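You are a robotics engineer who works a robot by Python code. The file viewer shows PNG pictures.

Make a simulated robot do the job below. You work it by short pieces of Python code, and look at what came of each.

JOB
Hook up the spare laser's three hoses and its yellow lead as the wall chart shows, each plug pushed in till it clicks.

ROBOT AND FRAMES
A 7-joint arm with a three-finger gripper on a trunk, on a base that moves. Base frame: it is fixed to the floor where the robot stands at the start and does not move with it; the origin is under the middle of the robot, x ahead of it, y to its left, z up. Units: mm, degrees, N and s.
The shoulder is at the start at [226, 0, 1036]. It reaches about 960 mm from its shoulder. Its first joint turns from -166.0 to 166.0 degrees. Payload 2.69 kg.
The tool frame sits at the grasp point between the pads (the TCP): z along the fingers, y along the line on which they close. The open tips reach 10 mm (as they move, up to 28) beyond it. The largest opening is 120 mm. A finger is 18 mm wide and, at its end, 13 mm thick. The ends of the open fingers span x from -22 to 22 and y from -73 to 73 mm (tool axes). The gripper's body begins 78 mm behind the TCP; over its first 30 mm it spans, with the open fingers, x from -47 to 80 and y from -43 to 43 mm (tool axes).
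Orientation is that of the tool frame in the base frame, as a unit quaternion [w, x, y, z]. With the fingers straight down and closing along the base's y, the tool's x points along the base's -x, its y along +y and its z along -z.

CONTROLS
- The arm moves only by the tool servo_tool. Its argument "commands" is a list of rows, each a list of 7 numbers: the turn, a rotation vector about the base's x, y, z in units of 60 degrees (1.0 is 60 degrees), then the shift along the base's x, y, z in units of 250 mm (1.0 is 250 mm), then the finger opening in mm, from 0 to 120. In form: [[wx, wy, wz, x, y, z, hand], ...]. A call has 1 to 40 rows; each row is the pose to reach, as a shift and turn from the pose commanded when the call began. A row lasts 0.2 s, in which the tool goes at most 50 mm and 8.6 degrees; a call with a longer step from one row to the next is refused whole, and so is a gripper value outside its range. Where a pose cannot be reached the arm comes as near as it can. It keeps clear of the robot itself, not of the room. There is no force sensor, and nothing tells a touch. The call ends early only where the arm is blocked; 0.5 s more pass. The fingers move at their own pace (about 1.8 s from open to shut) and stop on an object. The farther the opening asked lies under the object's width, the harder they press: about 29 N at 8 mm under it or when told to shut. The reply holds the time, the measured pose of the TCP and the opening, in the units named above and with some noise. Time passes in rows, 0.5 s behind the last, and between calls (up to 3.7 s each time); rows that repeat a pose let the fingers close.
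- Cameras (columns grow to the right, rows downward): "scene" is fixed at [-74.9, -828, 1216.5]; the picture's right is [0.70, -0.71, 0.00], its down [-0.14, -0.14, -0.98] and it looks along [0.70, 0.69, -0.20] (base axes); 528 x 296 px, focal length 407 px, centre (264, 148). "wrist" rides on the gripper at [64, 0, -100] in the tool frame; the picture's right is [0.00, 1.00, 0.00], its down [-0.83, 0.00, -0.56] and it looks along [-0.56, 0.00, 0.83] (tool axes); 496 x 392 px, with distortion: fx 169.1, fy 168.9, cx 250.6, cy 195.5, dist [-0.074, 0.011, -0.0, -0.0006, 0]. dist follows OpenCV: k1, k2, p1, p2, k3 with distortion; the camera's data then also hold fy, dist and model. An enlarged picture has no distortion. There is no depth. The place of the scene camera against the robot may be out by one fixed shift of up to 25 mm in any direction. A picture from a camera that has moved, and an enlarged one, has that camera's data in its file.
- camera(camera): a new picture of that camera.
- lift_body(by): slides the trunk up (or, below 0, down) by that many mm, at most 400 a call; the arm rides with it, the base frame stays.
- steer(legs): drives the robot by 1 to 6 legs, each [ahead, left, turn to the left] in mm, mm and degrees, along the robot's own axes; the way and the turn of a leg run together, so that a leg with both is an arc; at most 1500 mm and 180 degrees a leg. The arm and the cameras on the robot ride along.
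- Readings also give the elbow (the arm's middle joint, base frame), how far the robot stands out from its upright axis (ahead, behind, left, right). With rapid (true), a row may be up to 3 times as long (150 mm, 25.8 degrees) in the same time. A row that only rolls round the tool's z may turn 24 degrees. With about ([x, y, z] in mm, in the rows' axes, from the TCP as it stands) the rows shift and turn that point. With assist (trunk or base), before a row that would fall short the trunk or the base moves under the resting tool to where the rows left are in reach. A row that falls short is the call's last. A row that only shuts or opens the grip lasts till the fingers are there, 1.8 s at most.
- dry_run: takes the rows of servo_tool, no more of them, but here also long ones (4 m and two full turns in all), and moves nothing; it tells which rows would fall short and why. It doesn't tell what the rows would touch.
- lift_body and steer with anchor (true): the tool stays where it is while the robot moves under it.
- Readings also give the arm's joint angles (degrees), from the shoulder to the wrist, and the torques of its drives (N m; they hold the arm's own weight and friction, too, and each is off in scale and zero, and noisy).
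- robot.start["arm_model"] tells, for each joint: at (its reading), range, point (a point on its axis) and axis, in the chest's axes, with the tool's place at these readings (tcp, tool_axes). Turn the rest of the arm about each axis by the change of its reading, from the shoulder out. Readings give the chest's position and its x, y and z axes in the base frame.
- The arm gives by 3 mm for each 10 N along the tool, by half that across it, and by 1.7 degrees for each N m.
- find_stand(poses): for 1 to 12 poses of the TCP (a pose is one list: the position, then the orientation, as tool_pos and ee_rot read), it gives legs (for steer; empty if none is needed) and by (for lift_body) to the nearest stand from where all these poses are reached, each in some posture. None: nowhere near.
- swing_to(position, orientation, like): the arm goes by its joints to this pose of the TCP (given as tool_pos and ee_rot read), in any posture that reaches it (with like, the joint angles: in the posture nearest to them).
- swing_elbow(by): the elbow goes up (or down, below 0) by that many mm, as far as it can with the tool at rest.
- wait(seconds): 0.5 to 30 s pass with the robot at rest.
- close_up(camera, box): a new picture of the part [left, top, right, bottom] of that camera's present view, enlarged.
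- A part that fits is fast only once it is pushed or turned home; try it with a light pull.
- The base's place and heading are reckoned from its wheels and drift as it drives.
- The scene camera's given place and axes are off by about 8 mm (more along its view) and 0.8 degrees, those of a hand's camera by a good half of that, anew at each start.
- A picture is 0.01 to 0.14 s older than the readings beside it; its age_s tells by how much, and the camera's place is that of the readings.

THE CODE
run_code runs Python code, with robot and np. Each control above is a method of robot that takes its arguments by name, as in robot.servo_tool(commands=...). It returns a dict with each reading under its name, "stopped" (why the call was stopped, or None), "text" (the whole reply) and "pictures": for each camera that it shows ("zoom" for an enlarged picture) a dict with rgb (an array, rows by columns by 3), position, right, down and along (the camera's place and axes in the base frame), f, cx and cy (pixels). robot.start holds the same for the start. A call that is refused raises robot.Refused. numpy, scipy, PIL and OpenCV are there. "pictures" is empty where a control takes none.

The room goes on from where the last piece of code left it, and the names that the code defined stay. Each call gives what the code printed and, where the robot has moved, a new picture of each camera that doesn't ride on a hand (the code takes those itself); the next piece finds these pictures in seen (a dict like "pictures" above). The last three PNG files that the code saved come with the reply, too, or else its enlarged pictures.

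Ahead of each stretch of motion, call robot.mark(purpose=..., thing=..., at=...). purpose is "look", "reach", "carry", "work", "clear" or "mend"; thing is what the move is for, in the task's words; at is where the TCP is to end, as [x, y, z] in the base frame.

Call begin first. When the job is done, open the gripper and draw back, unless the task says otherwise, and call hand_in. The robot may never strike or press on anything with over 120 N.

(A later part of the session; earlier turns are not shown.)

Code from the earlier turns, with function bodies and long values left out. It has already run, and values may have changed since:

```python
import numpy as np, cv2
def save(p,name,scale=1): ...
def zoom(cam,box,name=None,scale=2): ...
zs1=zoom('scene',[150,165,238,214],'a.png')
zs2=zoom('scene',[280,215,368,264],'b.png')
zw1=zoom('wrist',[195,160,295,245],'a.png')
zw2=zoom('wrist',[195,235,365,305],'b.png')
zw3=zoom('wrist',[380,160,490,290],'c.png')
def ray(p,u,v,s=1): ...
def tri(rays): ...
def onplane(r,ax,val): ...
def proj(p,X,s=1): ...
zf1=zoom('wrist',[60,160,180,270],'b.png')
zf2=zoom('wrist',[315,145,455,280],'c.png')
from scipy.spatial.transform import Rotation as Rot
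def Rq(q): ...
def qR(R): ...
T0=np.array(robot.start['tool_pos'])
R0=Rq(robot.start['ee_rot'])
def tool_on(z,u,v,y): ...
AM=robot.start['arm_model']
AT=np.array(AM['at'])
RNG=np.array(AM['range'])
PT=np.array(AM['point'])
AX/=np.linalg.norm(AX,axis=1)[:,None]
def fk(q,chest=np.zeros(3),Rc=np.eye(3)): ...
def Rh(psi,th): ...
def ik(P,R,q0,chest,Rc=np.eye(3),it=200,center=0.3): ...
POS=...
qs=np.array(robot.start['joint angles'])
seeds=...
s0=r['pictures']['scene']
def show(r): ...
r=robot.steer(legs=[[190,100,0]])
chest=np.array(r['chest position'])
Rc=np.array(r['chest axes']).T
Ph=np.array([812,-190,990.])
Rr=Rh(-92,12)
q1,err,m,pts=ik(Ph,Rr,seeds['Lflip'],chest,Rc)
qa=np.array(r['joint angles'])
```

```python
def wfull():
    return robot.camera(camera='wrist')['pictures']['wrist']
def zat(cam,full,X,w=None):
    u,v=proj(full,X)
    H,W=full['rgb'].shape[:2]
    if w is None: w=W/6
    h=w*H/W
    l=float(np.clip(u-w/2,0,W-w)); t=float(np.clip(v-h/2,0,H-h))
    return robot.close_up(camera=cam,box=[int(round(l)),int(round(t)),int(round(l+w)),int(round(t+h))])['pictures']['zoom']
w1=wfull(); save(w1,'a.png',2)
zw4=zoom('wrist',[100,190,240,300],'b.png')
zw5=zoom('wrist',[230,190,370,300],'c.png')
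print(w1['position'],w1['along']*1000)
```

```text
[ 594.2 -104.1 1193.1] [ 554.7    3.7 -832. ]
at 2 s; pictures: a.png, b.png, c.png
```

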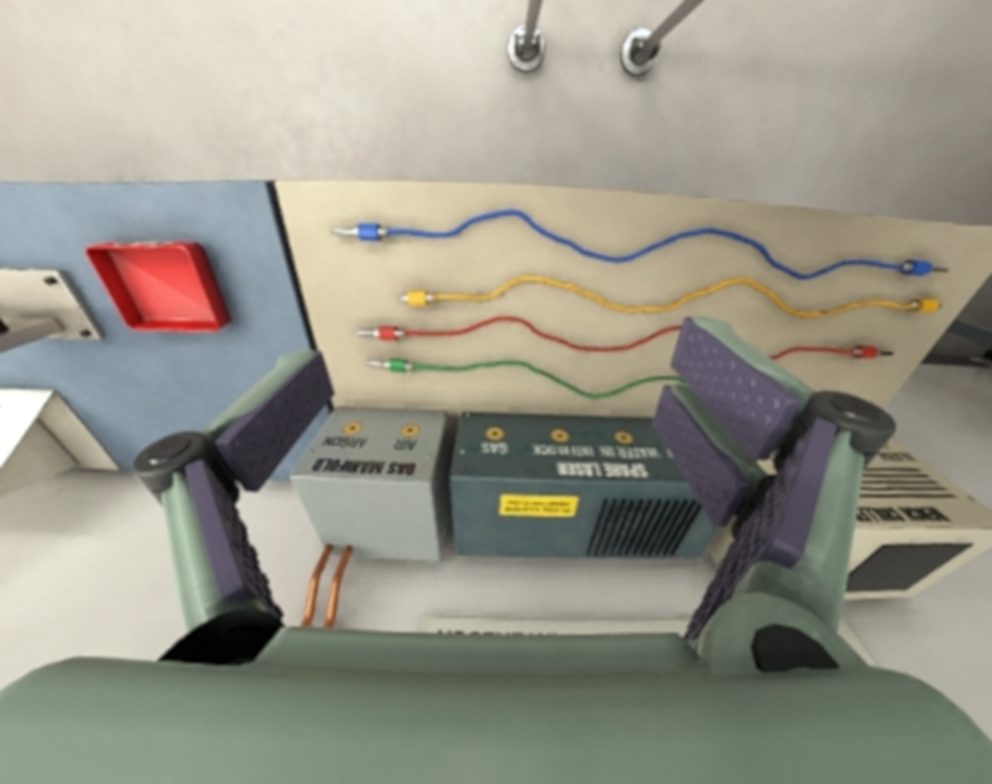

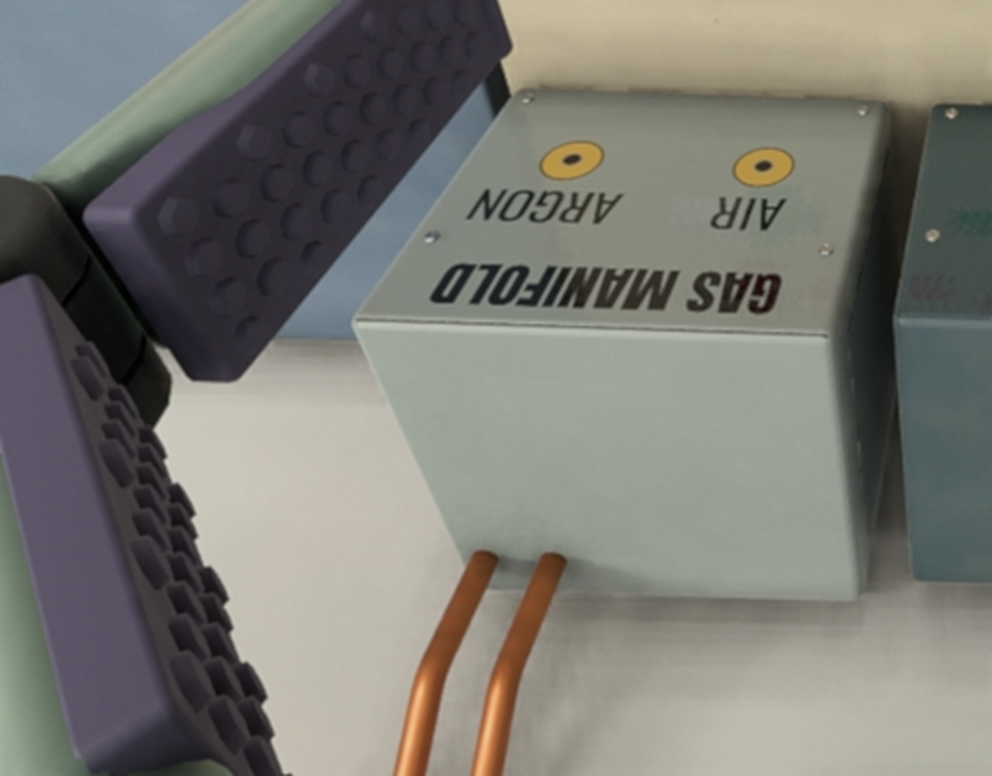

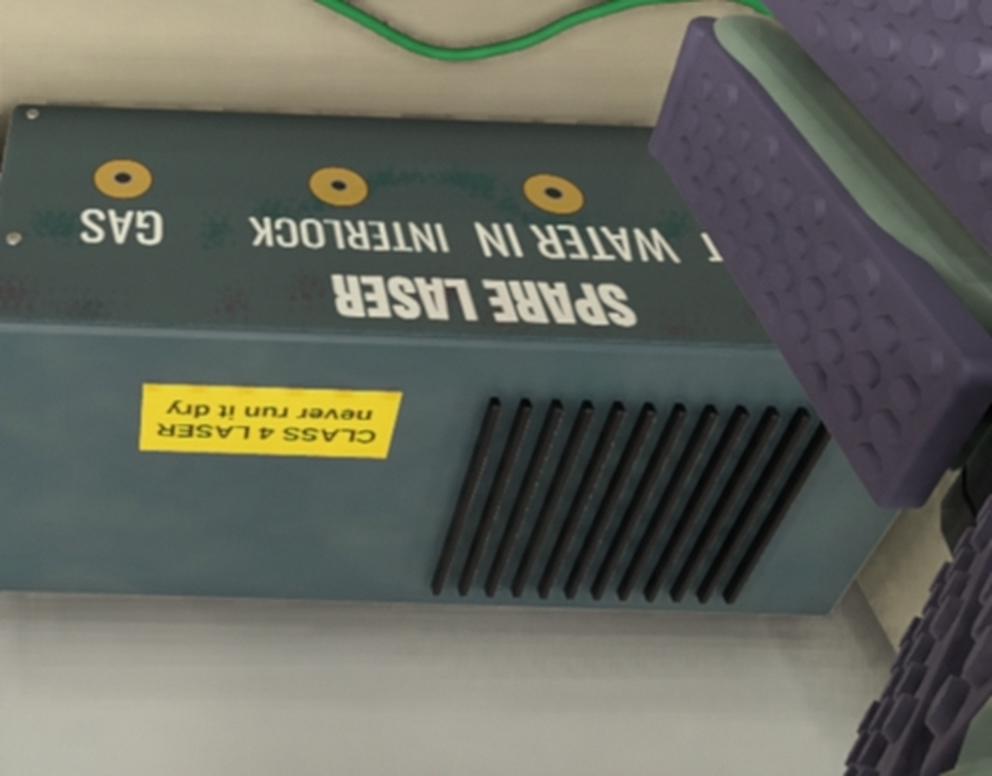

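```python
def ring(z,uv,rad=None):
    """centre of the socket whose gold ring is nearest uv (1x px): returns hole centre and ring ellipse"""
    im=z['rgb'];hsv=cv2.cvtColor(im,cv2.COLOR_RGB2HSV)
    m=((hsv[...,0]>=14)&(hsv[...,0]<=30)&(hsv[...,1]>125)&(hsv[...,2]>90)).astype(np.uint8)
    cs,hi=cv2.findContours(m,cv2.RETR_CCOMP,cv2.CHAIN_APPROX_NONE)
    best=None
    for c,h in zip(cs,hi[0]):
        if h[3]==-1 and h[2]!=-1 and len(c)>15:
            e=cv2.fitEllipse(c);d=np.hypot(e[0][0]-uv[0],e[0][1]-uv[1])
            if best is None or d<best[0]: best=(d,e)
    if best is None: return None
    e=best[1];mm=np.zeros(m.shape,np.uint8);cv2.ellipse(mm,(e[0],(e[1][0]*0.42,e[1][1]*0.42),e[2]),1,-1)
    g=im.astype(float).mean(2);vals=g[mm>0];lo=np.percentile(vals,8);hi_=np.percentile(vals,70)
    wgt=np.clip((hi_*0.85-g)/(hi_*0.85-lo+1e-6),0,1)*mm
    yy,xx=np.indices(g.shape)
    return np.array([(wgt*xx).sum()/wgt.sum(),(wgt*yy).sum()/wgt.sum()]),e,best[0]
SOCK={'ARGON':[905,-320,818],'AIR':[910,-236,818],'GAS':[918,-112,818],'INTERLOCK':[922,-16,818],'WIN':[926,80,818],'WOUT':[930,176,818],'DRAIN':[940,330,818],'RETURN':[944,400,818],'OUT':[948,470,818],'ALARM':[952,540,818]}
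OBS=[]  # (name, cam id, pic meta, u, v, view id)
def meta(z): return {k:v for k,v in z.items() if k!='rgb'}
def addobs(name,cam,z,u,v,view,s=1):
    OBS.append(dict(n=name,cam=cam,p=meta(z),u=(u+0.5)/s-0.5,v=(v+0.5)/s-0.5,view=view))
for n,z,u,v,view in [('ARGON',zw2,130,291,'w0'),('AIR',zw2,264,296,'w0'),('GAS',zw2,457,302,'w0'),('INTERLOCK',zw2,604,307,'w0'),('WIN',zw2,752,311,'w0'),('ARGON',zw4,572,160,'w1'),('AIR',zw4,764,166,'w1'),('GAS',zw5,123,178,'w1'),('INTERLOCK',zw5,339,186,'w1'),('WIN',zw5,553,193,'w1')]:
    c,e,d=ring(z,(u/2,v/2)); print(n,view,c*2+0.5,np.array(e[0])*2+0.5,np.array(e[1])); addobs(n,'w',z,*c,view)
addobs('WOUT','w',zw2,899,316,'w0',2);addobs('ALARM','w',zw3,512,570,'w0',2)
# scene sockets
s1=robot.camera(camera='scene')['pictures']['scene']
for n,(u,v) in dict(ALARM=(208,162),OUT=(218,165),RETURN=(229,168),DRAIN=(240.5,171.5),WOUT=(261,178),WIN=(279,183),INTERLOCK=(300,189.5),GAS=(322,196),AIR=(355.5,206),ARGON=(381,213)).items():
    z=robot.close_up(camera='scene',box=[int(u-44),int(v-25),int(u+44),int(v+24)])['pictures']['zoom']
    uv=proj(z,sum(x*k for x,k in zip(ray(s1,u,v),(1,1000))))
    c,e,d=ring(z,uv);print(n,c,np.array(e[0]),np.array(e[1]),round(d,1));addobs(n,'s',z,*c,'s')
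# plugs in this view
for nm,box in [('R',[160,105,243,190]),('L',[400,115,490,190])]:
    globals()['zw1'+nm]=zoom('wrist',box,'a.png' if nm=='R' else 'b.png')
robot.mark(purpose="reach",thing="green hose's right plug",at=[825,-244,800])
try:
    r=robot.swing_to(position=list(Ph),orientation=qR(Rr),like=list(q1)); print(r['text']); last=r
    w2=wfull(); save(w2,'c.png',2)
except robot.Refused as e: print('refused',e)
```

```text
ARGON w0 [129.9 290.8] [129.6 291.5] [14.9 19.2]
AIR w0 [263.4 295.2] [263.4 295.8] [15.6 18.8]
GAS w0 [456.6 301.6] [456.5 302.5] [15.7 18.9]
INTERLOCK w0 [604.6 306.5] [604.3 307.1] [14.6 20.7]
WIN w0 [751.7 311.2] [751.9 312. ] [13.6 21.7]
ARGON w1 [571.6 159. ] [571.4 160.2] [15.3 30.2]
AIR w1 [763.1 165.7] [763.4 166.8] [16.3 28.3]
GAS w1 [122.4 177.5] [122.5 178.6] [18.1 27.9]
INTERLOCK w1 [338.3 185.1] [338.  186.4] [17.8 28.8]
WIN w1 [553.  192.6] [553.1 194. ] [16.7 30.3]
ALARM [260.9 151. ] [261.4 151. ] [20.5 33.7] 2.6
OUT [262.8 151.4] [263.1 151.3] [21.5 34.7] 1.0
RETURN [262.6 153. ] [263.2 153.3] [23.2 36.4] 2.5
DRAIN [266.8 156. ] [267.3 156. ] [24.7 38. ] 2.1
WOUT [264.2 150.7] [264.5 150.4] [26.7 41.2] 0.7
WIN [266.8 153.6] [267.3 153.4] [29.8 43.4] 4.1
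INTERLOCK [262.5 153.9] [263.1 153.7] [32.8 46. ] 1.0
GAS [265.1 152. ] [265.8 151.7] [36.  48.5] 1.9
AIR [264.8 150.9] [265.2 150.6] [41.8 53. ] 1.9
ARGON [262.7 154.8] [263.4 154.5] [45.1 56.2] 3.6
time_s: 8.3
tool_pos: [811.2, -190.2, 990.6]
ee_rot: [0.074, 0.715, 0.691, -0.074]
opening: 120.1
joint angles: [-21.5, 100.5, 70.3, 103.9, -106.4, -94.3, 5.4]
joint torques: [1.27, 15.21, -11.27, -1.52, 0.0, 0.34, 0.09]
elbow: [760.2, 197.1, 1107.9]
trunk travel left (down, up): [-613.0, 0.0]
robot x, y, heading: [191.7, 103.8, 0.2]
stands out: [702.0, 306.0, 306.0, 319.0]
chest position: [318.6, 102.1, 1032.2]
chest axes: [[1.0, -0.0004, 0.0003], [0.0004, 1.0, 0.0001], [-0.0003, -0.0001, 1.0]]
at 8 s; pictures: scene, a.png, b.png, c.png
```

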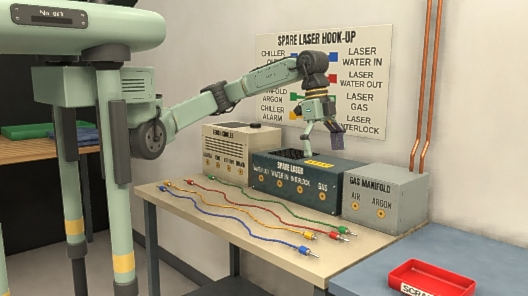

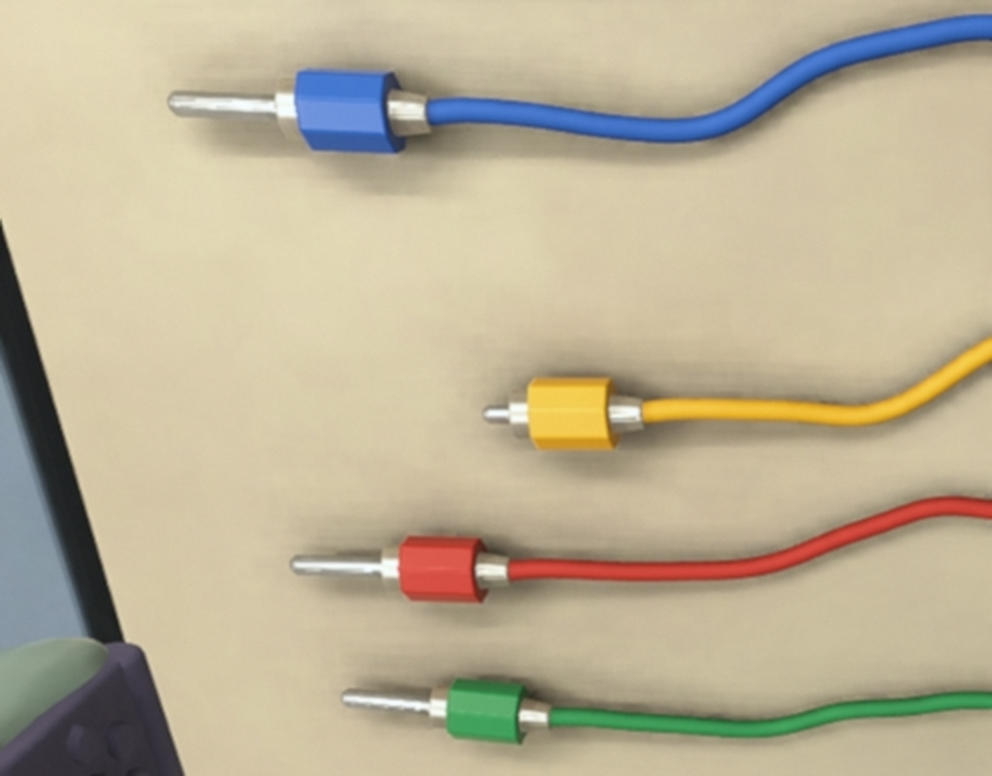

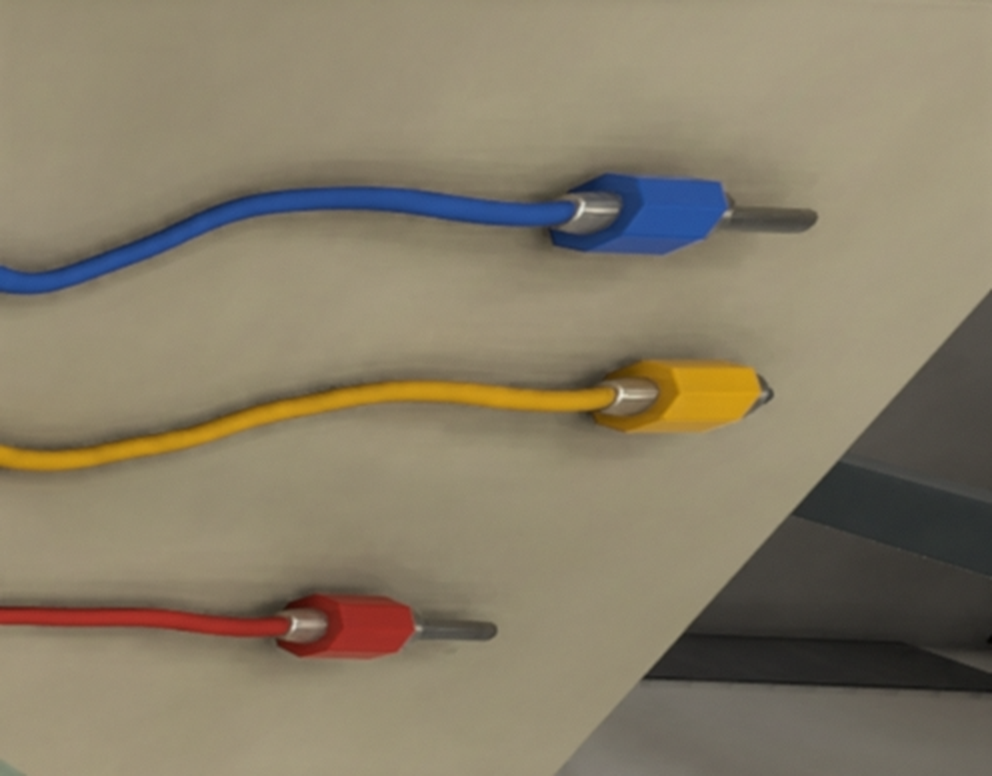

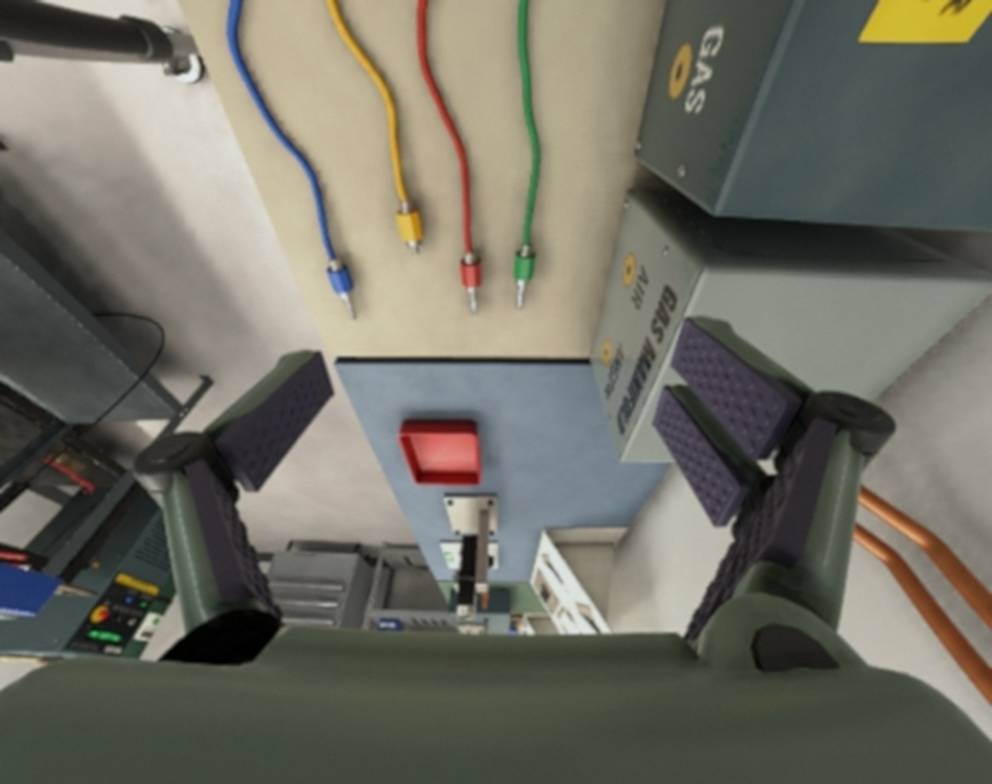

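```python
zw6=zoom('wrist',[155,85,280,175],'a.png')
zh=zoom('scene',[285,60,365,150],'b.png')
zw7=zoom('wrist',[270,110,355,200],None); zw8=zoom('wrist',[300,5,385,72],None)
save(np.hstack([zw7['rgb'],zw8['rgb']]),'c.png',1.5)
```

```text
at 8 s; pictures: a.png, b.png, c.png
```

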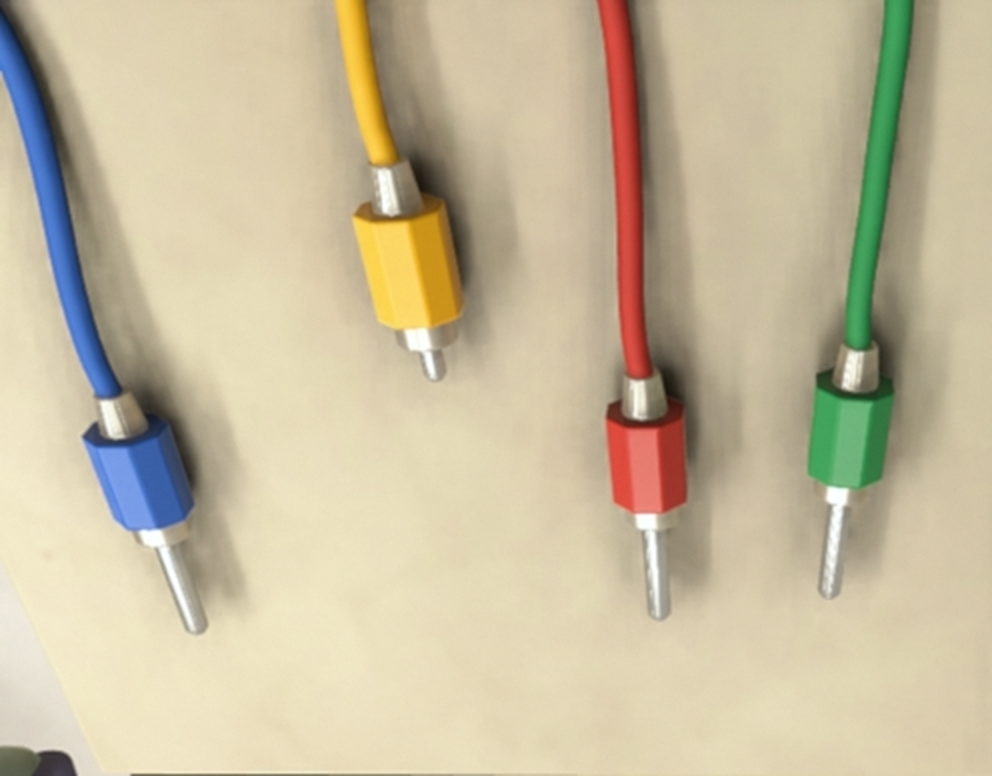

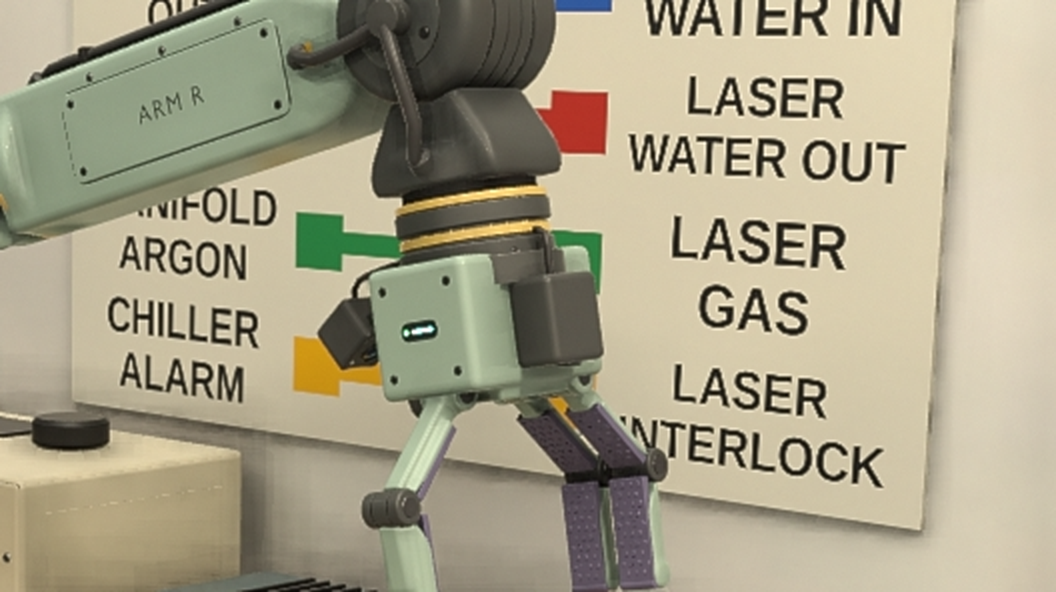

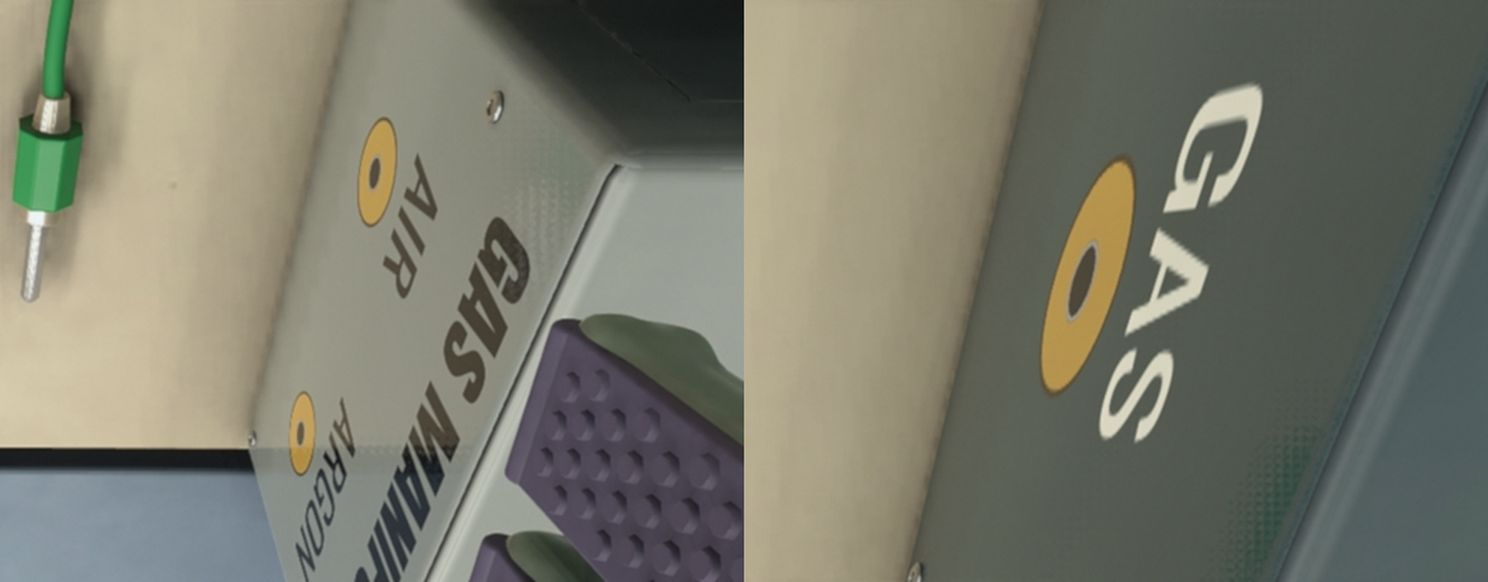

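```python
from scipy.optimize import least_squares
for z,view,cam,tips,fer in [
 (zw1,'w0','w',dict(bR=(238,236),yR=(457,439),rR=(279,540),gR=(305,631)),dict(bR=(438,241),yR=(581,438),rR=(452,543),gR=(470,646))),
 (zw1R,'w1','w',dict(bR=(180,102),yR=(494,414),rR=(301,564),gR=(352,698)),dict(bR=(428,112),yR=(641,412),rR=(508,569),gR=(548,716))),
 (zw6,'w2','w',dict(bR=(196,624),yR=(435,371),rR=(659,609),gR=(829,589)),dict(bR=(110,398),yR=(386,163),rR=(640,377),gR=(858,347))),
 (zs2,'s','s',dict(bR=(457,502),yR=(436,282),rR=(816,311),gR=(911,243)),dict(bR=(214,396),yR=(281,224),rR=(578,222),gR=(690,155))),
 (zw1L,'w1','w',dict(bL=(803,218),rL=(486,630)),dict(bL=(570,212),yL=(610,397),rL=(286,626))),
 (zs1,'s','s',dict(bL=(84,258),rL=(410,183),gL=(668,124)),dict(bL=(186,299),yL=(241,238),rL=(518,221),gL=(766,160)))]:
    for k,uv in tips.items(): addobs(k+'t',cam,z,*uv,view,2)
    for k,uv in fer.items(): addobs(k+'f',cam,z,*uv,view,2)
for n,z,u,v in [('AIR',zw7,375/1.5,174/1.5),('ARGON',zw7,300/1.5,433/1.5),('GAS',zw8,1082/1.5-496,281/1.5)]:
    addobs(n,'w',z,u,v,'w2')
def camR(p): return np.column_stack([p['right'],p['down'],p['along']])
def fixcam(p,e,ve=None):
    """e: 6 mount errors in camera axes (mm, rad); ve: world error of this view"""
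    R=camR(p);pos=np.array(p['position'])+R@e[:3];R=R@Rot.from_rotvec(e[3:6]).as_matrix()
    if ve is not None:
        pos=pos+ve[:3];R=Rot.from_rotvec(ve[3:6]).as_matrix()@R
    q=dict(p);q.update(position=pos,right=R[:,0],down=R[:,1],along=R[:,2]);return q
PADS=[(zf1,(812,122),9,-1,0),(zf1,(857,260),-9,-1,0),(zf1,(484,428),9,-1,1),(zf1,(588,582),-9,-1,1),
      (zf2,(222,98),22,1,0),(zf2,(183,220),4,1,0),(zf2,(512,318),22,1,1),(zf2,(418,472),4,1,1),(zf2,(164,277),-4,1,0),(zf2,(134,376),-22,1,0),(zf2,(385,555),-4,1,1),(zf2,(310,645),-22,1,1)]
CAL={}
def bundle(verbose=True):
    names=sorted({o['n'] for o in OBS});views=sorted({o['view'] for o in OBS if o['cam']=='w'})
    X0=[]
    for n in names:
        rs=[ray(o['p'],o['u'],o['v']) for o in OBS if o['n']==n]
        if n in CAL.get('X',{}): X0.append(CAL['X'][n])
        elif n in SOCK: X0.append(np.array(SOCK[n],float))
        else: X0.append(onplane(rs[0],2,775))
    nv=len(views)
    x0=np.r_[np.zeros(12+6*nv),np.ravel(X0),775,818,10,-40,930,0.04,930,0.04,930,0.04]
    def unpack(x):
        return x[:6],x[6:12],dict(zip(views,x[12:12+6*nv].reshape(-1,6))),dict(zip(names,x[12+6*nv:-10].reshape(-1,3))),x[-10:]
    grp={'ARGON':0,'AIR':0,'GAS':1,'INTERLOCK':1,'WIN':1,'WOUT':1,'DRAIN':2,'RETURN':2,'OUT':2,'ALARM':2}
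    def res(x):
        ew,es,ve,X,ex=unpack(x);out=[]
        for o in OBS:
            p=fixcam(o['p'],ew,ve[o['view']]) if o['cam']=='w' else fixcam(o['p'],es)
            out+=list((proj(p,X[o['n']])-[o['u'],o['v']])/(0.5 if o['n'] in SOCK else 1.0))
        for z,uv,xx,sg,k in PADS:
            out+=list((proj(fixcam(meta(z),ew),T0+R0@np.array([xx,sg*60,ex[2+k]]),2)-uv)/8)
        out+=list(ew[:3]/4)+list(ew[3:]/0.008)+list(es[:3]/20)+list(es[3:]/0.014)
        for v in views:
            s=[3,3,0.5,0.002,0.002,0.004] if v=='w0' else [0.4,0.4,0.4,0.001,0.001,0.001]
            out+=list(ve[v]/s)
        for n in names:
            if n in SOCK:
                g=grp[n];out+=[(X[n][2]-ex[1])/0.3,(X[n][0]-ex[4+2*g]-ex[5+2*g]*X[n][1])/0.2]
            elif n[:2] in('bR','yR','rR','gR','bL','yL','rL','gL'): out.append((X[n][2]-ex[0])/0.7)
        out+=[(ex[5]-ex[7])/0.003,(ex[9]-ex[7])/0.003,(ex[4]-ex[6])/10,(ex[8]-ex[6])/10]
        return np.array(out)
    s=least_squares(res,x0,x_scale='jac',loss='soft_l1',f_scale=2)
    ew,es,ve,X,ex=unpack(s.x);CAL.update(ew=ew,es=es,ve=ve,X=X,ex=ex)
    sd=np.sqrt(np.diag(np.linalg.inv(s.jac.T@s.jac)));_,_,_,SX,sex=unpack(sd)
    if verbose:
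        print('rms',np.sqrt(np.mean(s.fun**2)),'ew',ew[:3],np.degrees(ew[3:]).round(2).tolist(),'sd',sd[:3],'es',es[:3],np.degrees(es[3:]).round(2).tolist())
        print('ex',ex.round(3).tolist(),sex[:2])
        for v in views: print(v,ve[v][:3],np.degrees(ve[v][3:]).round(2).tolist())
        for n in names: print(n,X[n],SX[n])
        big=[(o['n'],o['view'],s.fun[2*i:2*i+2].round(1).tolist()) for i,o in enumerate(OBS) if np.abs(s.fun[2*i:2*i+2]).max()>2]; print(big)
bundle()
```

```text
rms 0.45850658596113897 ew [4.  1.6 5.3] [0.26, -0.54, -0.29] sd [0.4 2.  3. ] es [ 10.6   2.2 -11.7] [0.27, -0.38, -0.37]
ex [771.051, 816.622, 5.131, -41.725, 921.351, 0.035, 921.216, 0.035, 921.852, 0.035] [4.1 4.1]
w0 [1.  3.3 0. ] [-0.01, 0.02, 0.06]
w1 [-0.1  0.1 -0.1] [-0.02, 0.02, -0.0]
w2 [ 0.  -0.1  0.1] [-0.03, -0.01, 0.01]
AIR [ 913.1 -234.5  816.6] [0.9 1.2 4. ]
ALARM [939.8 506.5 816.6] [3.3 3.3 4.1]
ARGON [ 910.  -318.8  816.5] [0.9 1.4 4. ]
DRAIN [932.1 288.7 816.6] [2.5 2.4 4.1]
GAS [ 917.3 -112.   816.6] [1.  1.1 4.1]
INTERLOCK [920.6 -17.7 816.7] [1.3 1.2 4.1]
OUT [937.2 433.8 816.6] [3.  2.9 4.1]
RETURN [934.6 361.3 816.6] [2.7 2.6 4.1]
WIN [923.9  76.6 816.7] [1.6 1.3 4.1]
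WOUT [927.2 171.2 816.7] [2.  1.7 4.1]
bLf [678.1 414.4 771.4] [2.4 2.8 4.1]
bLt [679.4 477.  771.2] [2.6 3.1 4.1]
bRf [ 654.7 -236.5  771.2] [0.7 0.7 4. ]
bRt [ 653.1 -300.4  770.8] [0.8 0.8 4. ]
gLf [903.  417.9 771.1] [3.8 4.  4.1]
gLt [907.2 477.7 771.1] [4.  4.3 4.1]
gRf [ 833.4 -230.6  771.2] [0.7 1.  4.1]
gRt [ 827.2 -294.1  770.9] [0.8 1.1 4.1]
rLf [800.6 415.4 771.1] [2.6 2.8 4.1]
rLt [801.6 478.3 771. ] [2.9 3.1 4.1]
rRf [ 782.1 -235.8  771.2] [0.6 0.9 4.1]
rRt [ 781.1 -299.4  770.8] [0.7 1.  4.1]
yLf [727.7 462.4 770.8] [2.7 3.  4.1]
yRf [ 733.1 -189.3  771.2] [0.6 0.7 4.1]
yRt [ 734.  -232.7  770.9] [0.6 0.8 4.1]
[]
at 8 s; pictures: none, as the robot has not moved
```

```python
from scipy.interpolate import PchipInterpolator
from scipy.spatial.transform import Slerp
import inspect
# tie the pad tip to the stated finger length
_src_tip=9.0
CAL['tip_prior']=_src_tip
def bundle(verbose=True,only=None):
    names=sorted({o['n'] for o in OBS});views=sorted({o['view'] for o in OBS if o['cam']=='w'})
    X0=[]
    for n in names:
        rs=[ray(o['p'],o['u'],o['v']) for o in OBS if o['n']==n]
        if n in CAL.get('X',{}): X0.append(CAL['X'][n])
        elif n in SOCK: X0.append(np.array(SOCK[n],float))
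        else: X0.append(onplane(rs[0],2,768))
    nv=len(views)
    x0=np.r_[CAL['ew'],CAL['es'],np.ravel([CAL['ve'].get(v,np.zeros(6)) for v in views]),np.ravel(X0),CAL['ex']]
    def unpack(x):
        return x[:6],x[6:12],dict(zip(views,x[12:12+6*nv].reshape(-1,6))),dict(zip(names,x[12+6*nv:-10].reshape(-1,3))),x[-10:]
    grp={'ARGON':0,'AIR':0,'GAS':1,'INTERLOCK':1,'WIN':1,'WOUT':1,'DRAIN':2,'RETURN':2,'OUT':2,'ALARM':2}
    def res(x):
        ew,es,ve,X,ex=unpack(x);out=[]
        for o in OBS:
            p=fixcam(o['p'],ew,ve[o['view']]) if o['cam']=='w' else fixcam(o['p'],es)
            out+=list((proj(p,X[o['n']])-[o['u'],o['v']])/(0.5 if o['n'] in SOCK else 1.0))
        for z,uv,xx,sg,k in PADS:
            out+=list((proj(fixcam(meta(z),ew),T0+R0@np.array([xx,sg*60,ex[2+k]]),2)-uv)/8)
        out+=list(ew[:3]/4)+list(ew[3:]/0.008)+list(es[:3]/20)+list(es[3:]/0.014)+[(ex[2]-9)/1.0]
        for v in views:
            s=[3,3,0.5,0.002,0.002,0.004] if v=='w0' else [0.4,0.4,0.4,0.001,0.001,0.001]
            out+=list(ve[v]/s)
        for n in names:
            if n in SOCK:
                g=grp[n];out+=[(X[n][2]-ex[1])/0.3,(X[n][0]-ex[4+2*g]-ex[5+2*g]*X[n][1])/0.2]
            elif n[:2] in('bR','yR','rR','gR','bL','yL','rL','gL'): out.append((X[n][2]-ex[0])/0.7)
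        out+=[(ex[5]-ex[7])/0.003,(ex[9]-ex[7])/0.003,(ex[4]-ex[6])/10,(ex[8]-ex[6])/10]
        return np.array(out)
    s=least_squares(res,x0,x_scale='jac',loss='soft_l1',f_scale=2,max_nfev=25)
    ew,es,ve,X,ex=unpack(s.x);CAL.update(ew=ew,es=es,ve=ve,X=X,ex=ex)
    sd=np.sqrt(np.diag(np.linalg.inv(s.jac.T@s.jac)));_,_,_,SX,sex=unpack(sd)
    if verbose:
        print('rms',np.sqrt(np.mean(s.fun**2)),'ew',ew[:3],np.degrees(ew[3:]).round(2).tolist(),'sd',sd[:3],'es',es[:3],np.degrees(es[3:]).round(2).tolist())
        print('ex',ex.round(3).tolist(),sex[:2])
        for v in views[-4:]: print(v,ve[v][:3],np.degrees(ve[v][3:]).round(2).tolist())
        for n in names:
            if only is None or n in only: print(n,X[n],SX[n])
        big=[(o['n'],o['view'],s.fun[2*i:2*i+2].round(1).tolist()) for i,o in enumerate(OBS) if np.abs(s.fun[2*i:2*i+2]).max()>2]; print(big)
bundle(only=['gRt','gRf','ARGON'])
ST=dict(P=Ph.copy(),R=Rr.copy(),g=120.,r=last)
def plan(wps,vmax=38,wmax=7.0,minrows=2):
    """wps: list of (P,R,g); smooth path from the commanded pose"""
    Ps=[ST['P']]+[np.array(w[0],float) for w in wps];Rs=[ST['R']]+[w[1] for w in wps];gs=[ST['g']]+[w[2] for w in wps]
    rv=[Rot.from_matrix(R@ST['R'].T).as_rotvec() for R in Rs]
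    d=[max(np.linalg.norm(Ps[i+1]-Ps[i])/vmax,np.degrees(Rot.from_matrix(Rs[i+1]@Rs[i].T).magnitude())/wmax,0.05) for i in range(len(wps))]
    s=np.r_[0,np.cumsum(d)]
    fP=PchipInterpolator(s,np.array(Ps));fR=Slerp(s,Rot.from_matrix(np.array(Rs)))
    n=max(minrows,int(np.ceil(s[-1]+1.5)))
    while True:
        t=np.arange(1,n+1)/n;a=min(0.5,1.5/n);vp=1/(1-a)
        u=np.where(t<a,0.5*vp*t*t/a,np.where(t>1-a,1-0.5*vp*(1-t)**2/a,vp*(t-a/2)))*s[-1];u=np.clip(u,0,s[-1])
        P=fP(u);R=fR(u);g=np.interp(u,s,gs)
        st=np.linalg.norm(np.diff(np.vstack([ST['P'],P]),axis=0),axis=1).max()
        Rall=Rot.concatenate([Rot.from_matrix(ST['R']),R]);wt=np.degrees((Rall[1:]*Rall[:-1].inv()).magnitude()).max()
        if st<49 and wt<8.5: break
        n+=1
    rows=[list(np.degrees((R[i]*Rot.from_matrix(ST['R']).inv()).as_rotvec())/60)+list((P[i]-ST['P'])/250)+[float(g[i])] for i in range(n)]
    return [[float(x) for x in r] for r in rows]
def send(rows):
    r=robot.servo_tool(commands=rows);l=np.array(rows[-1])
    ST['P']=ST['P']+l[3:6]*250;ST['R']=Rot.from_rotvec(np.radians(l[:3]*60)).as_matrix()@ST['R'];ST['g']=l[6];ST['r']=r
    e=np.array(r['tool_pos'])-ST['P'];er=np.degrees(Rot.from_matrix(Rq(r['ee_rot'])@ST['R'].T).as_rotvec())
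    print('t',r['time_s'],'stopped',r['stopped'],'pos',r['tool_pos'],'err',e,er.round(2).tolist(),'open',r['opening'],'q',r['joint angles'],'elbow',r['elbow'],'tq',r['joint torques'],'chest',r['chest position'])
    if r['stopped']: print(r['text'])
    return r
def go(wps,g=None,hold=0,**k):
    rows=plan(wps,**k)
    if g is not None:
        for r in rows: r[6]=float(g)
    rows+= [list(rows[-1]) for _ in range(hold)]
    return send(rows)
def fwd(psi): return np.array([np.cos(np.radians(psi)),np.sin(np.radians(psi)),0])
def plugpose(k):
    t,f=CAL['X'][k+'t'],CAL['X'][k+'f'];d=(t-f);psi=np.degrees(np.arctan2(d[1],d[0]));return f+21*fwd(psi),psi
C,psi=plugpose('gR');print(C,psi)
TIP=27.5;th=8
Rg=Rh(psi,th)
Pg=C+fwd(psi)*(-6.8)+np.array([0,0,-9.5+4.1])-Rg[:,2]*TIP;print(Pg)
robot.mark(purpose="reach",thing="green hose's right plug",at=list(Pg))
r=go([(Pg+[0,0,35],Rg,36)],g=36,hold=1)
w3=wfull();save(w3,'a.png',2)
zw9=zoom('wrist',[185,130,315,260],'b.png')
zs=zat('scene',fixcam(s1,CAL['es']),C+[0,0,30]);save(zs,'c.png',2)
```

```text
rms 0.46540054552562543 ew [ 4.  -0.3  8.2] [0.28, -0.59, -0.26] sd [0.4 0.7 1. ] es [  9.5   5.6 -11.5] [0.27, -0.31, -0.36]
ex [767.416, 812.965, 8.75, -38.245, 921.491, 0.036, 921.397, 0.036, 922.021, 0.036] [1.9 1.9]
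w0 [0.9 3.3 0. ] [-0.0, 0.01, 0.05]
w1 [-0.   0.  -0.1] [-0.02, 0.01, -0.01]
w2 [ 0.  -0.1  0. ] [-0.02, -0.01, 0.01]
ARGON [ 909.9 -319.4  812.8] [0.9 1.2 1.8]
gRf [ 833.3 -231.2  767.5] [0.7 0.8 1.9]
gRt [ 827.  -294.6  767.2] [0.7 1.  1.9]
[]
[ 831.2 -252.   767.5] -95.62487608505619
[ 832.3 -241.5  789.4]
t 10.3 stopped None pos [834.2, -240.7, 823.2] err [ 1.9  0.8 -1.2] [0.13, 0.16, -0.16] open 36.5 q [-12.9, 89.0, 86.6, 99.0, -91.1, -85.8, 9.7] elbow [776.1, 149.4, 1036.5] tq [0.44, 16.82, -12.28, 1.02, 0.0, 0.36, 0.07] chest [318.8, 100.7, 1038.3]
at 10 s; pictures: scene, a.png, b.png, c.png
```

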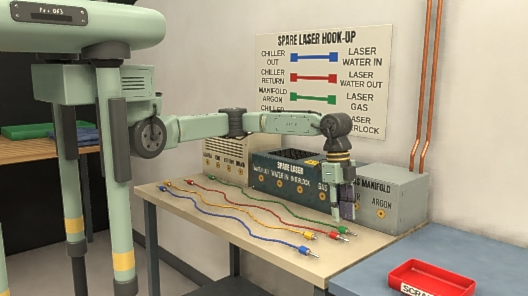

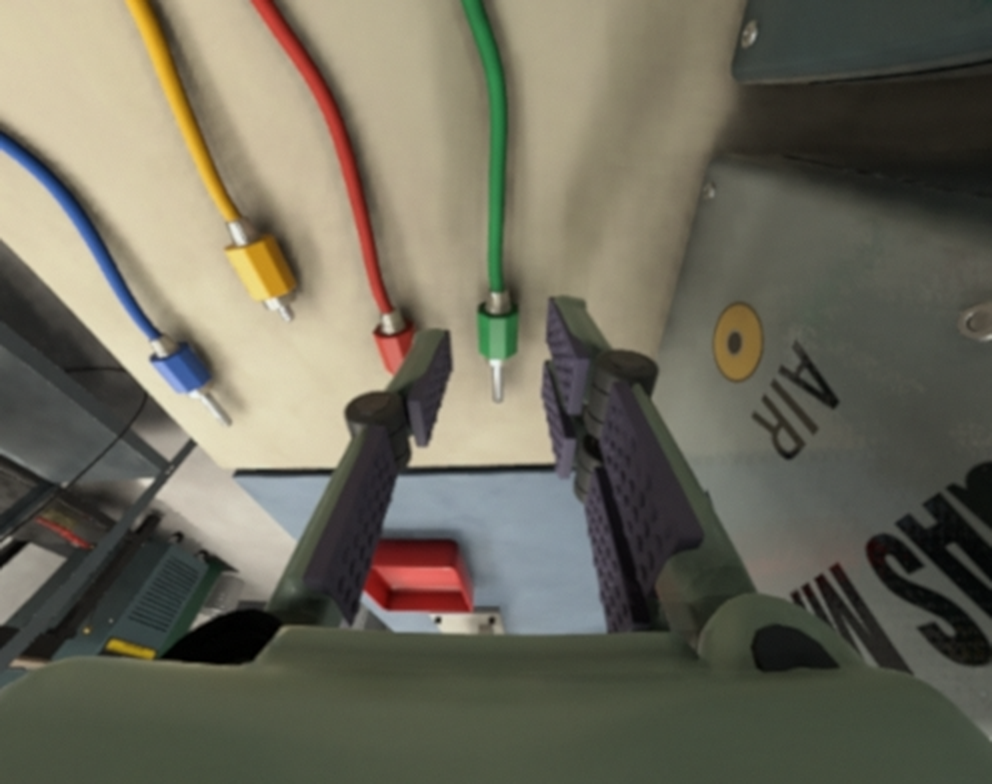

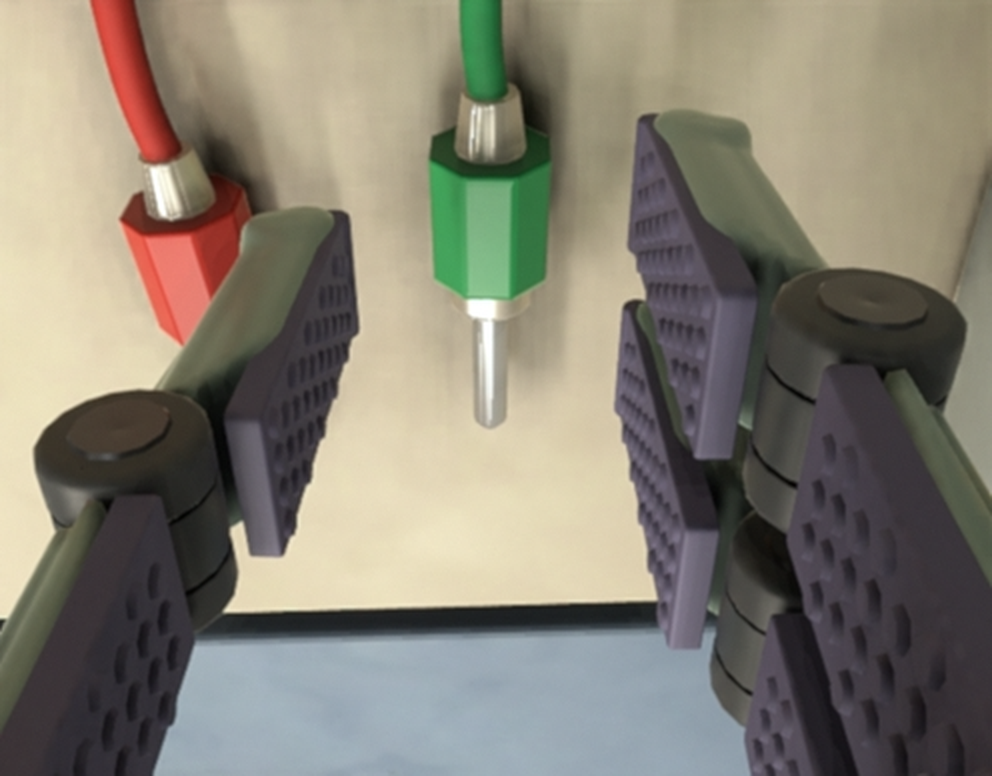

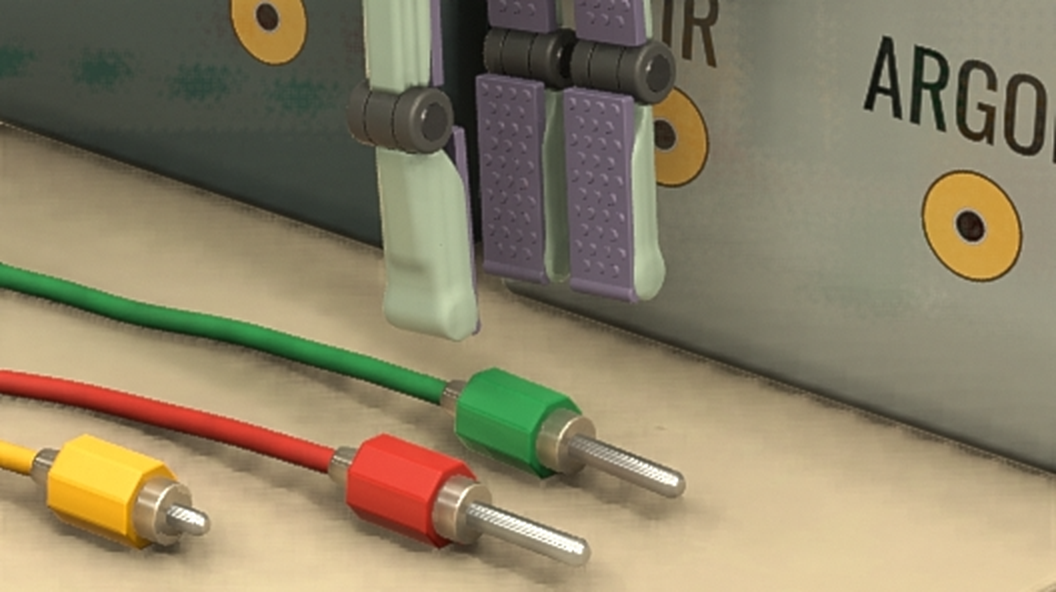

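```python
addobs('gRt','w',zw9,490,412,'w3',2);addobs('gRf','w',zw9,486,98,'w3',2)
za=zat('wrist',w3,CAL['X']['AIR']);c,e,d=ring(za,proj(fixcam(za,CAL['ew']),CAL['X']['AIR']));print(c,e,d);addobs('AIR','w',za,*c,'w3')
bundle(only=['gRt','gRf','ARGON','AIR'])
def W(z): return fixcam(z,CAL['ew'])
def S(z): return fixcam(z,CAL['es'])
Tm=np.array(r['tool_pos']);Rm=Rq(r['ee_rot'])
def totool(X): return Rm.T@(X-Tm)
def toolray(p,u,v,s=2):
    o,d=ray(p,u,v,s);return totool(o),Rm.T@d
for n,u,v,y in [('th rear',348,214,-18.25),('th front',358,330,-18.25),('A rear',639,117,18.25),('A front',629,245,18.25),('B rear',623,304,18.25),('B front',616,410,18.25)]:
    print(n,onplane(toolray(W(zw9),u,v),1,y))
for n,a,b in [('B front',(616,410),(629,301)),('B rear',(623,304),(571,292)),('A front',(629,245),(540,283)),('A rear',(639,117),(484,274))]:
    X,e=tri([ray(W(zw9),*a,2),ray(S(zs),*b,2)]);print(n,X,totool(X),np.array(e))
# plug corners
kp={'rt1':((468,176),(484,373)),'rt2':((514,177),(497,367)),'ft1':((467,298),(548,399)),'ft2':((512,299),(565,392)),'rs1':((431,160),(458,392)),'fs1':((434,277),(526,419))}
K={}
for n,(a,b) in kp.items():
    X,e=tri([ray(W(zw9),*a,2),ray(S(zs),*b,2)]);K[n]=X;print(n,X,np.array(e))
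def plugverts(C,a,roll,Wd=19,L=22):
    a=a/np.linalg.norm(a);l=np.cross([0,0,1],a);l/=np.linalg.norm(l);u=np.cross(a,l)
    ang=np.radians(22.5+45*np.arange(8)+roll);rad=Wd/2/np.cos(np.pi/8)
    o=rad*(np.outer(np.cos(ang),l)+np.outer(np.sin(ang),u))
    return np.vstack([C-a*L/2+o,C+a*L/2+o])
pts={(0,1):(514,177),(0,2):(468,176),(0,3):(431,160),(0,0):(551,163),(0,4):(431,137),(0,7):(550,135),(1,1):(512,299),(1,2):(467,298),(1,3):(434,277),(1,0):(546,280)}
def f(x):
    V=plugverts(np.r_[x[:2],CAL['ex'][0]],fwd(x[2]),0,x[3],x[4]);o=[]
    for (e,i),uv in pts.items(): o+=list(proj(W(zw9),V[8*e+i],2)-uv)
    o+=list(proj(W(zw9),np.r_[x[:2],CAL['ex'][0]]+fwd(x[2])*x[5],2)-(490,412))
    return o
s=least_squares(f,[831,-252,-95,19,22,42]);print(s.x,s.fun)
```

```text
[286.4 208.6] ((297.13909912109375, 206.70462036132812), (141.20509338378906, 213.12594604492188), 5.575584888458252) 34.393689695326366
rms 0.5199642440299048 ew [ 3.9 -0.5  8.1] [0.15, -0.57, -0.28] sd [0.4 0.7 1. ] es [11.2  6.6 -7.8] [0.36, -0.36, -0.46]
ex [769.257, 814.994, 8.631, -38.336, 921.669, 0.036, 921.276, 0.036, 921.722, 0.036] [1.5 1.4]
w0 [ 2.   3.1 -0. ] [-0.01, 0.03, 0.07]
w1 [ 0.1 -0.2  0. ] [-0.06, -0.01, 0.0]
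w2 [0.5 0.  0.5] [-0.03, -0.06, 0.02]
w3 [-0.9  0.1 -0.5] [0.02, 0.02, -0.03]
AIR [ 913.2 -234.9  815. ] [0.7 0.8 1.4]
ARGON [ 910.1 -319.   814.9] [0.7 0.9 1.4]
gRf [ 833.7 -231.4  769.7] [0.6 0.6 1.5]
gRt [ 827.6 -294.4  769.3] [0.6 0.7 1.5]
[]
th rear [  7.  -18.2  29.4]
th front [-10.8 -18.2  29.3]
A rear [23.6 18.2 19.8]
A front [ 7.6 18.2 19.2]
B rear [-1.3 18.2 20.3]
B front [-16.9  18.2  18.5]
B front [ 850.2 -268.1  799.1] [-22.2  18.8  27.3] [0.9 0.9]
B rear [ 851.9 -251.3  796. ] [-5.  18.8 28.1] [0.7 0.7]
A front [ 853.  -242.2  795.3] [ 4.2 18.9 27.5] [0.7 0.7]
A rear [ 854.7 -225.4  792.4] [21.3 18.9 28.1] [0.6 0.6]
rt1 [ 831.7 -240.6  778.1] [0.6 0.6]
rt2 [ 838.  -240.7  778.1] [0.1 0.1]
ft1 [ 828.6 -261.1  779. ] [0.2 0.2]
ft2 [ 835.5 -261.5  779. ] [0.6 0.6]
rs1 [ 825.8 -238.6  774.8] [0.1 0.1]
fs1 [ 823.2 -259.1  775.1] [0.3 0.3]
[ 833.4 -251.3  -96.2   18.2   21.7   44.2] [ 1.7  1.  -3.8  1.2 -0.7 -1.   0.1 -2.1  2.5 -1.4 -0.1  2.4  0.9 -0.6 -0.9 -0.3  1.1  1.1 -0.7 -0.2  0.   0. ]
at 10 s; pictures: 047_zoom.png
```

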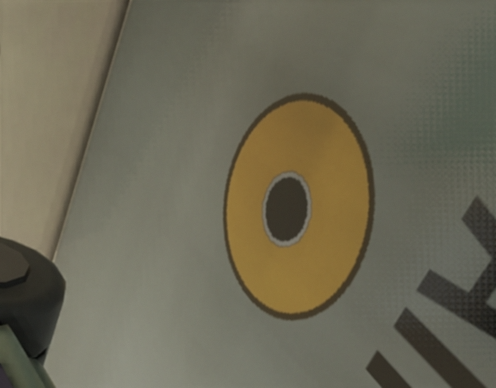

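```python
TIP=27.8;ZT=760.3
def grasp_pose(C,psi,th,f0=-6.5,clr=1.2):
    R=Rh(psi,th);tip=np.array([C[0],C[1],ZT+clr+22*np.sin(np.radians(th))])+fwd(psi)*f0
    return tip-R[:,2]*TIP,R
def err(): return np.array(ST['r']['tool_pos'])-ST['P']
C=np.array([833.4,-251.3,769.3]);psi=-96
Pg,Rg=grasp_pose(C,psi,8);print(Pg)
r=go([(Pg-err(),Rg,36)],vmax=14)
print('meas-target',np.array(r['tool_pos'])-Pg)
w4=wfull()
zw10=zoom('wrist',[195,135,305,225],'b.png')
zs=zat('scene',S(s1),C+[0,0,15]);save(zs,'c.png',2)
```

```text
[ 834.5 -241.   792.1]
t 11.5 stopped None pos [833.3, -241.7, 793.2] err [ 0.8  0.1 -0.1] [0.13, 0.16, 0.22] open 36.5 q [-12.8, 86.5, 88.7, 98.9, -88.3, -84.0, 9.8] elbow [776.2, 146.7, 1017.8] tq [0.97, 16.14, -12.31, 1.03, -0.02, 0.29, 0.15] chest [318.8, 100.7, 1038.3]
meas-target [-1.2 -0.7  1.1]
at 11 s; pictures: scene, b.png, c.png
```

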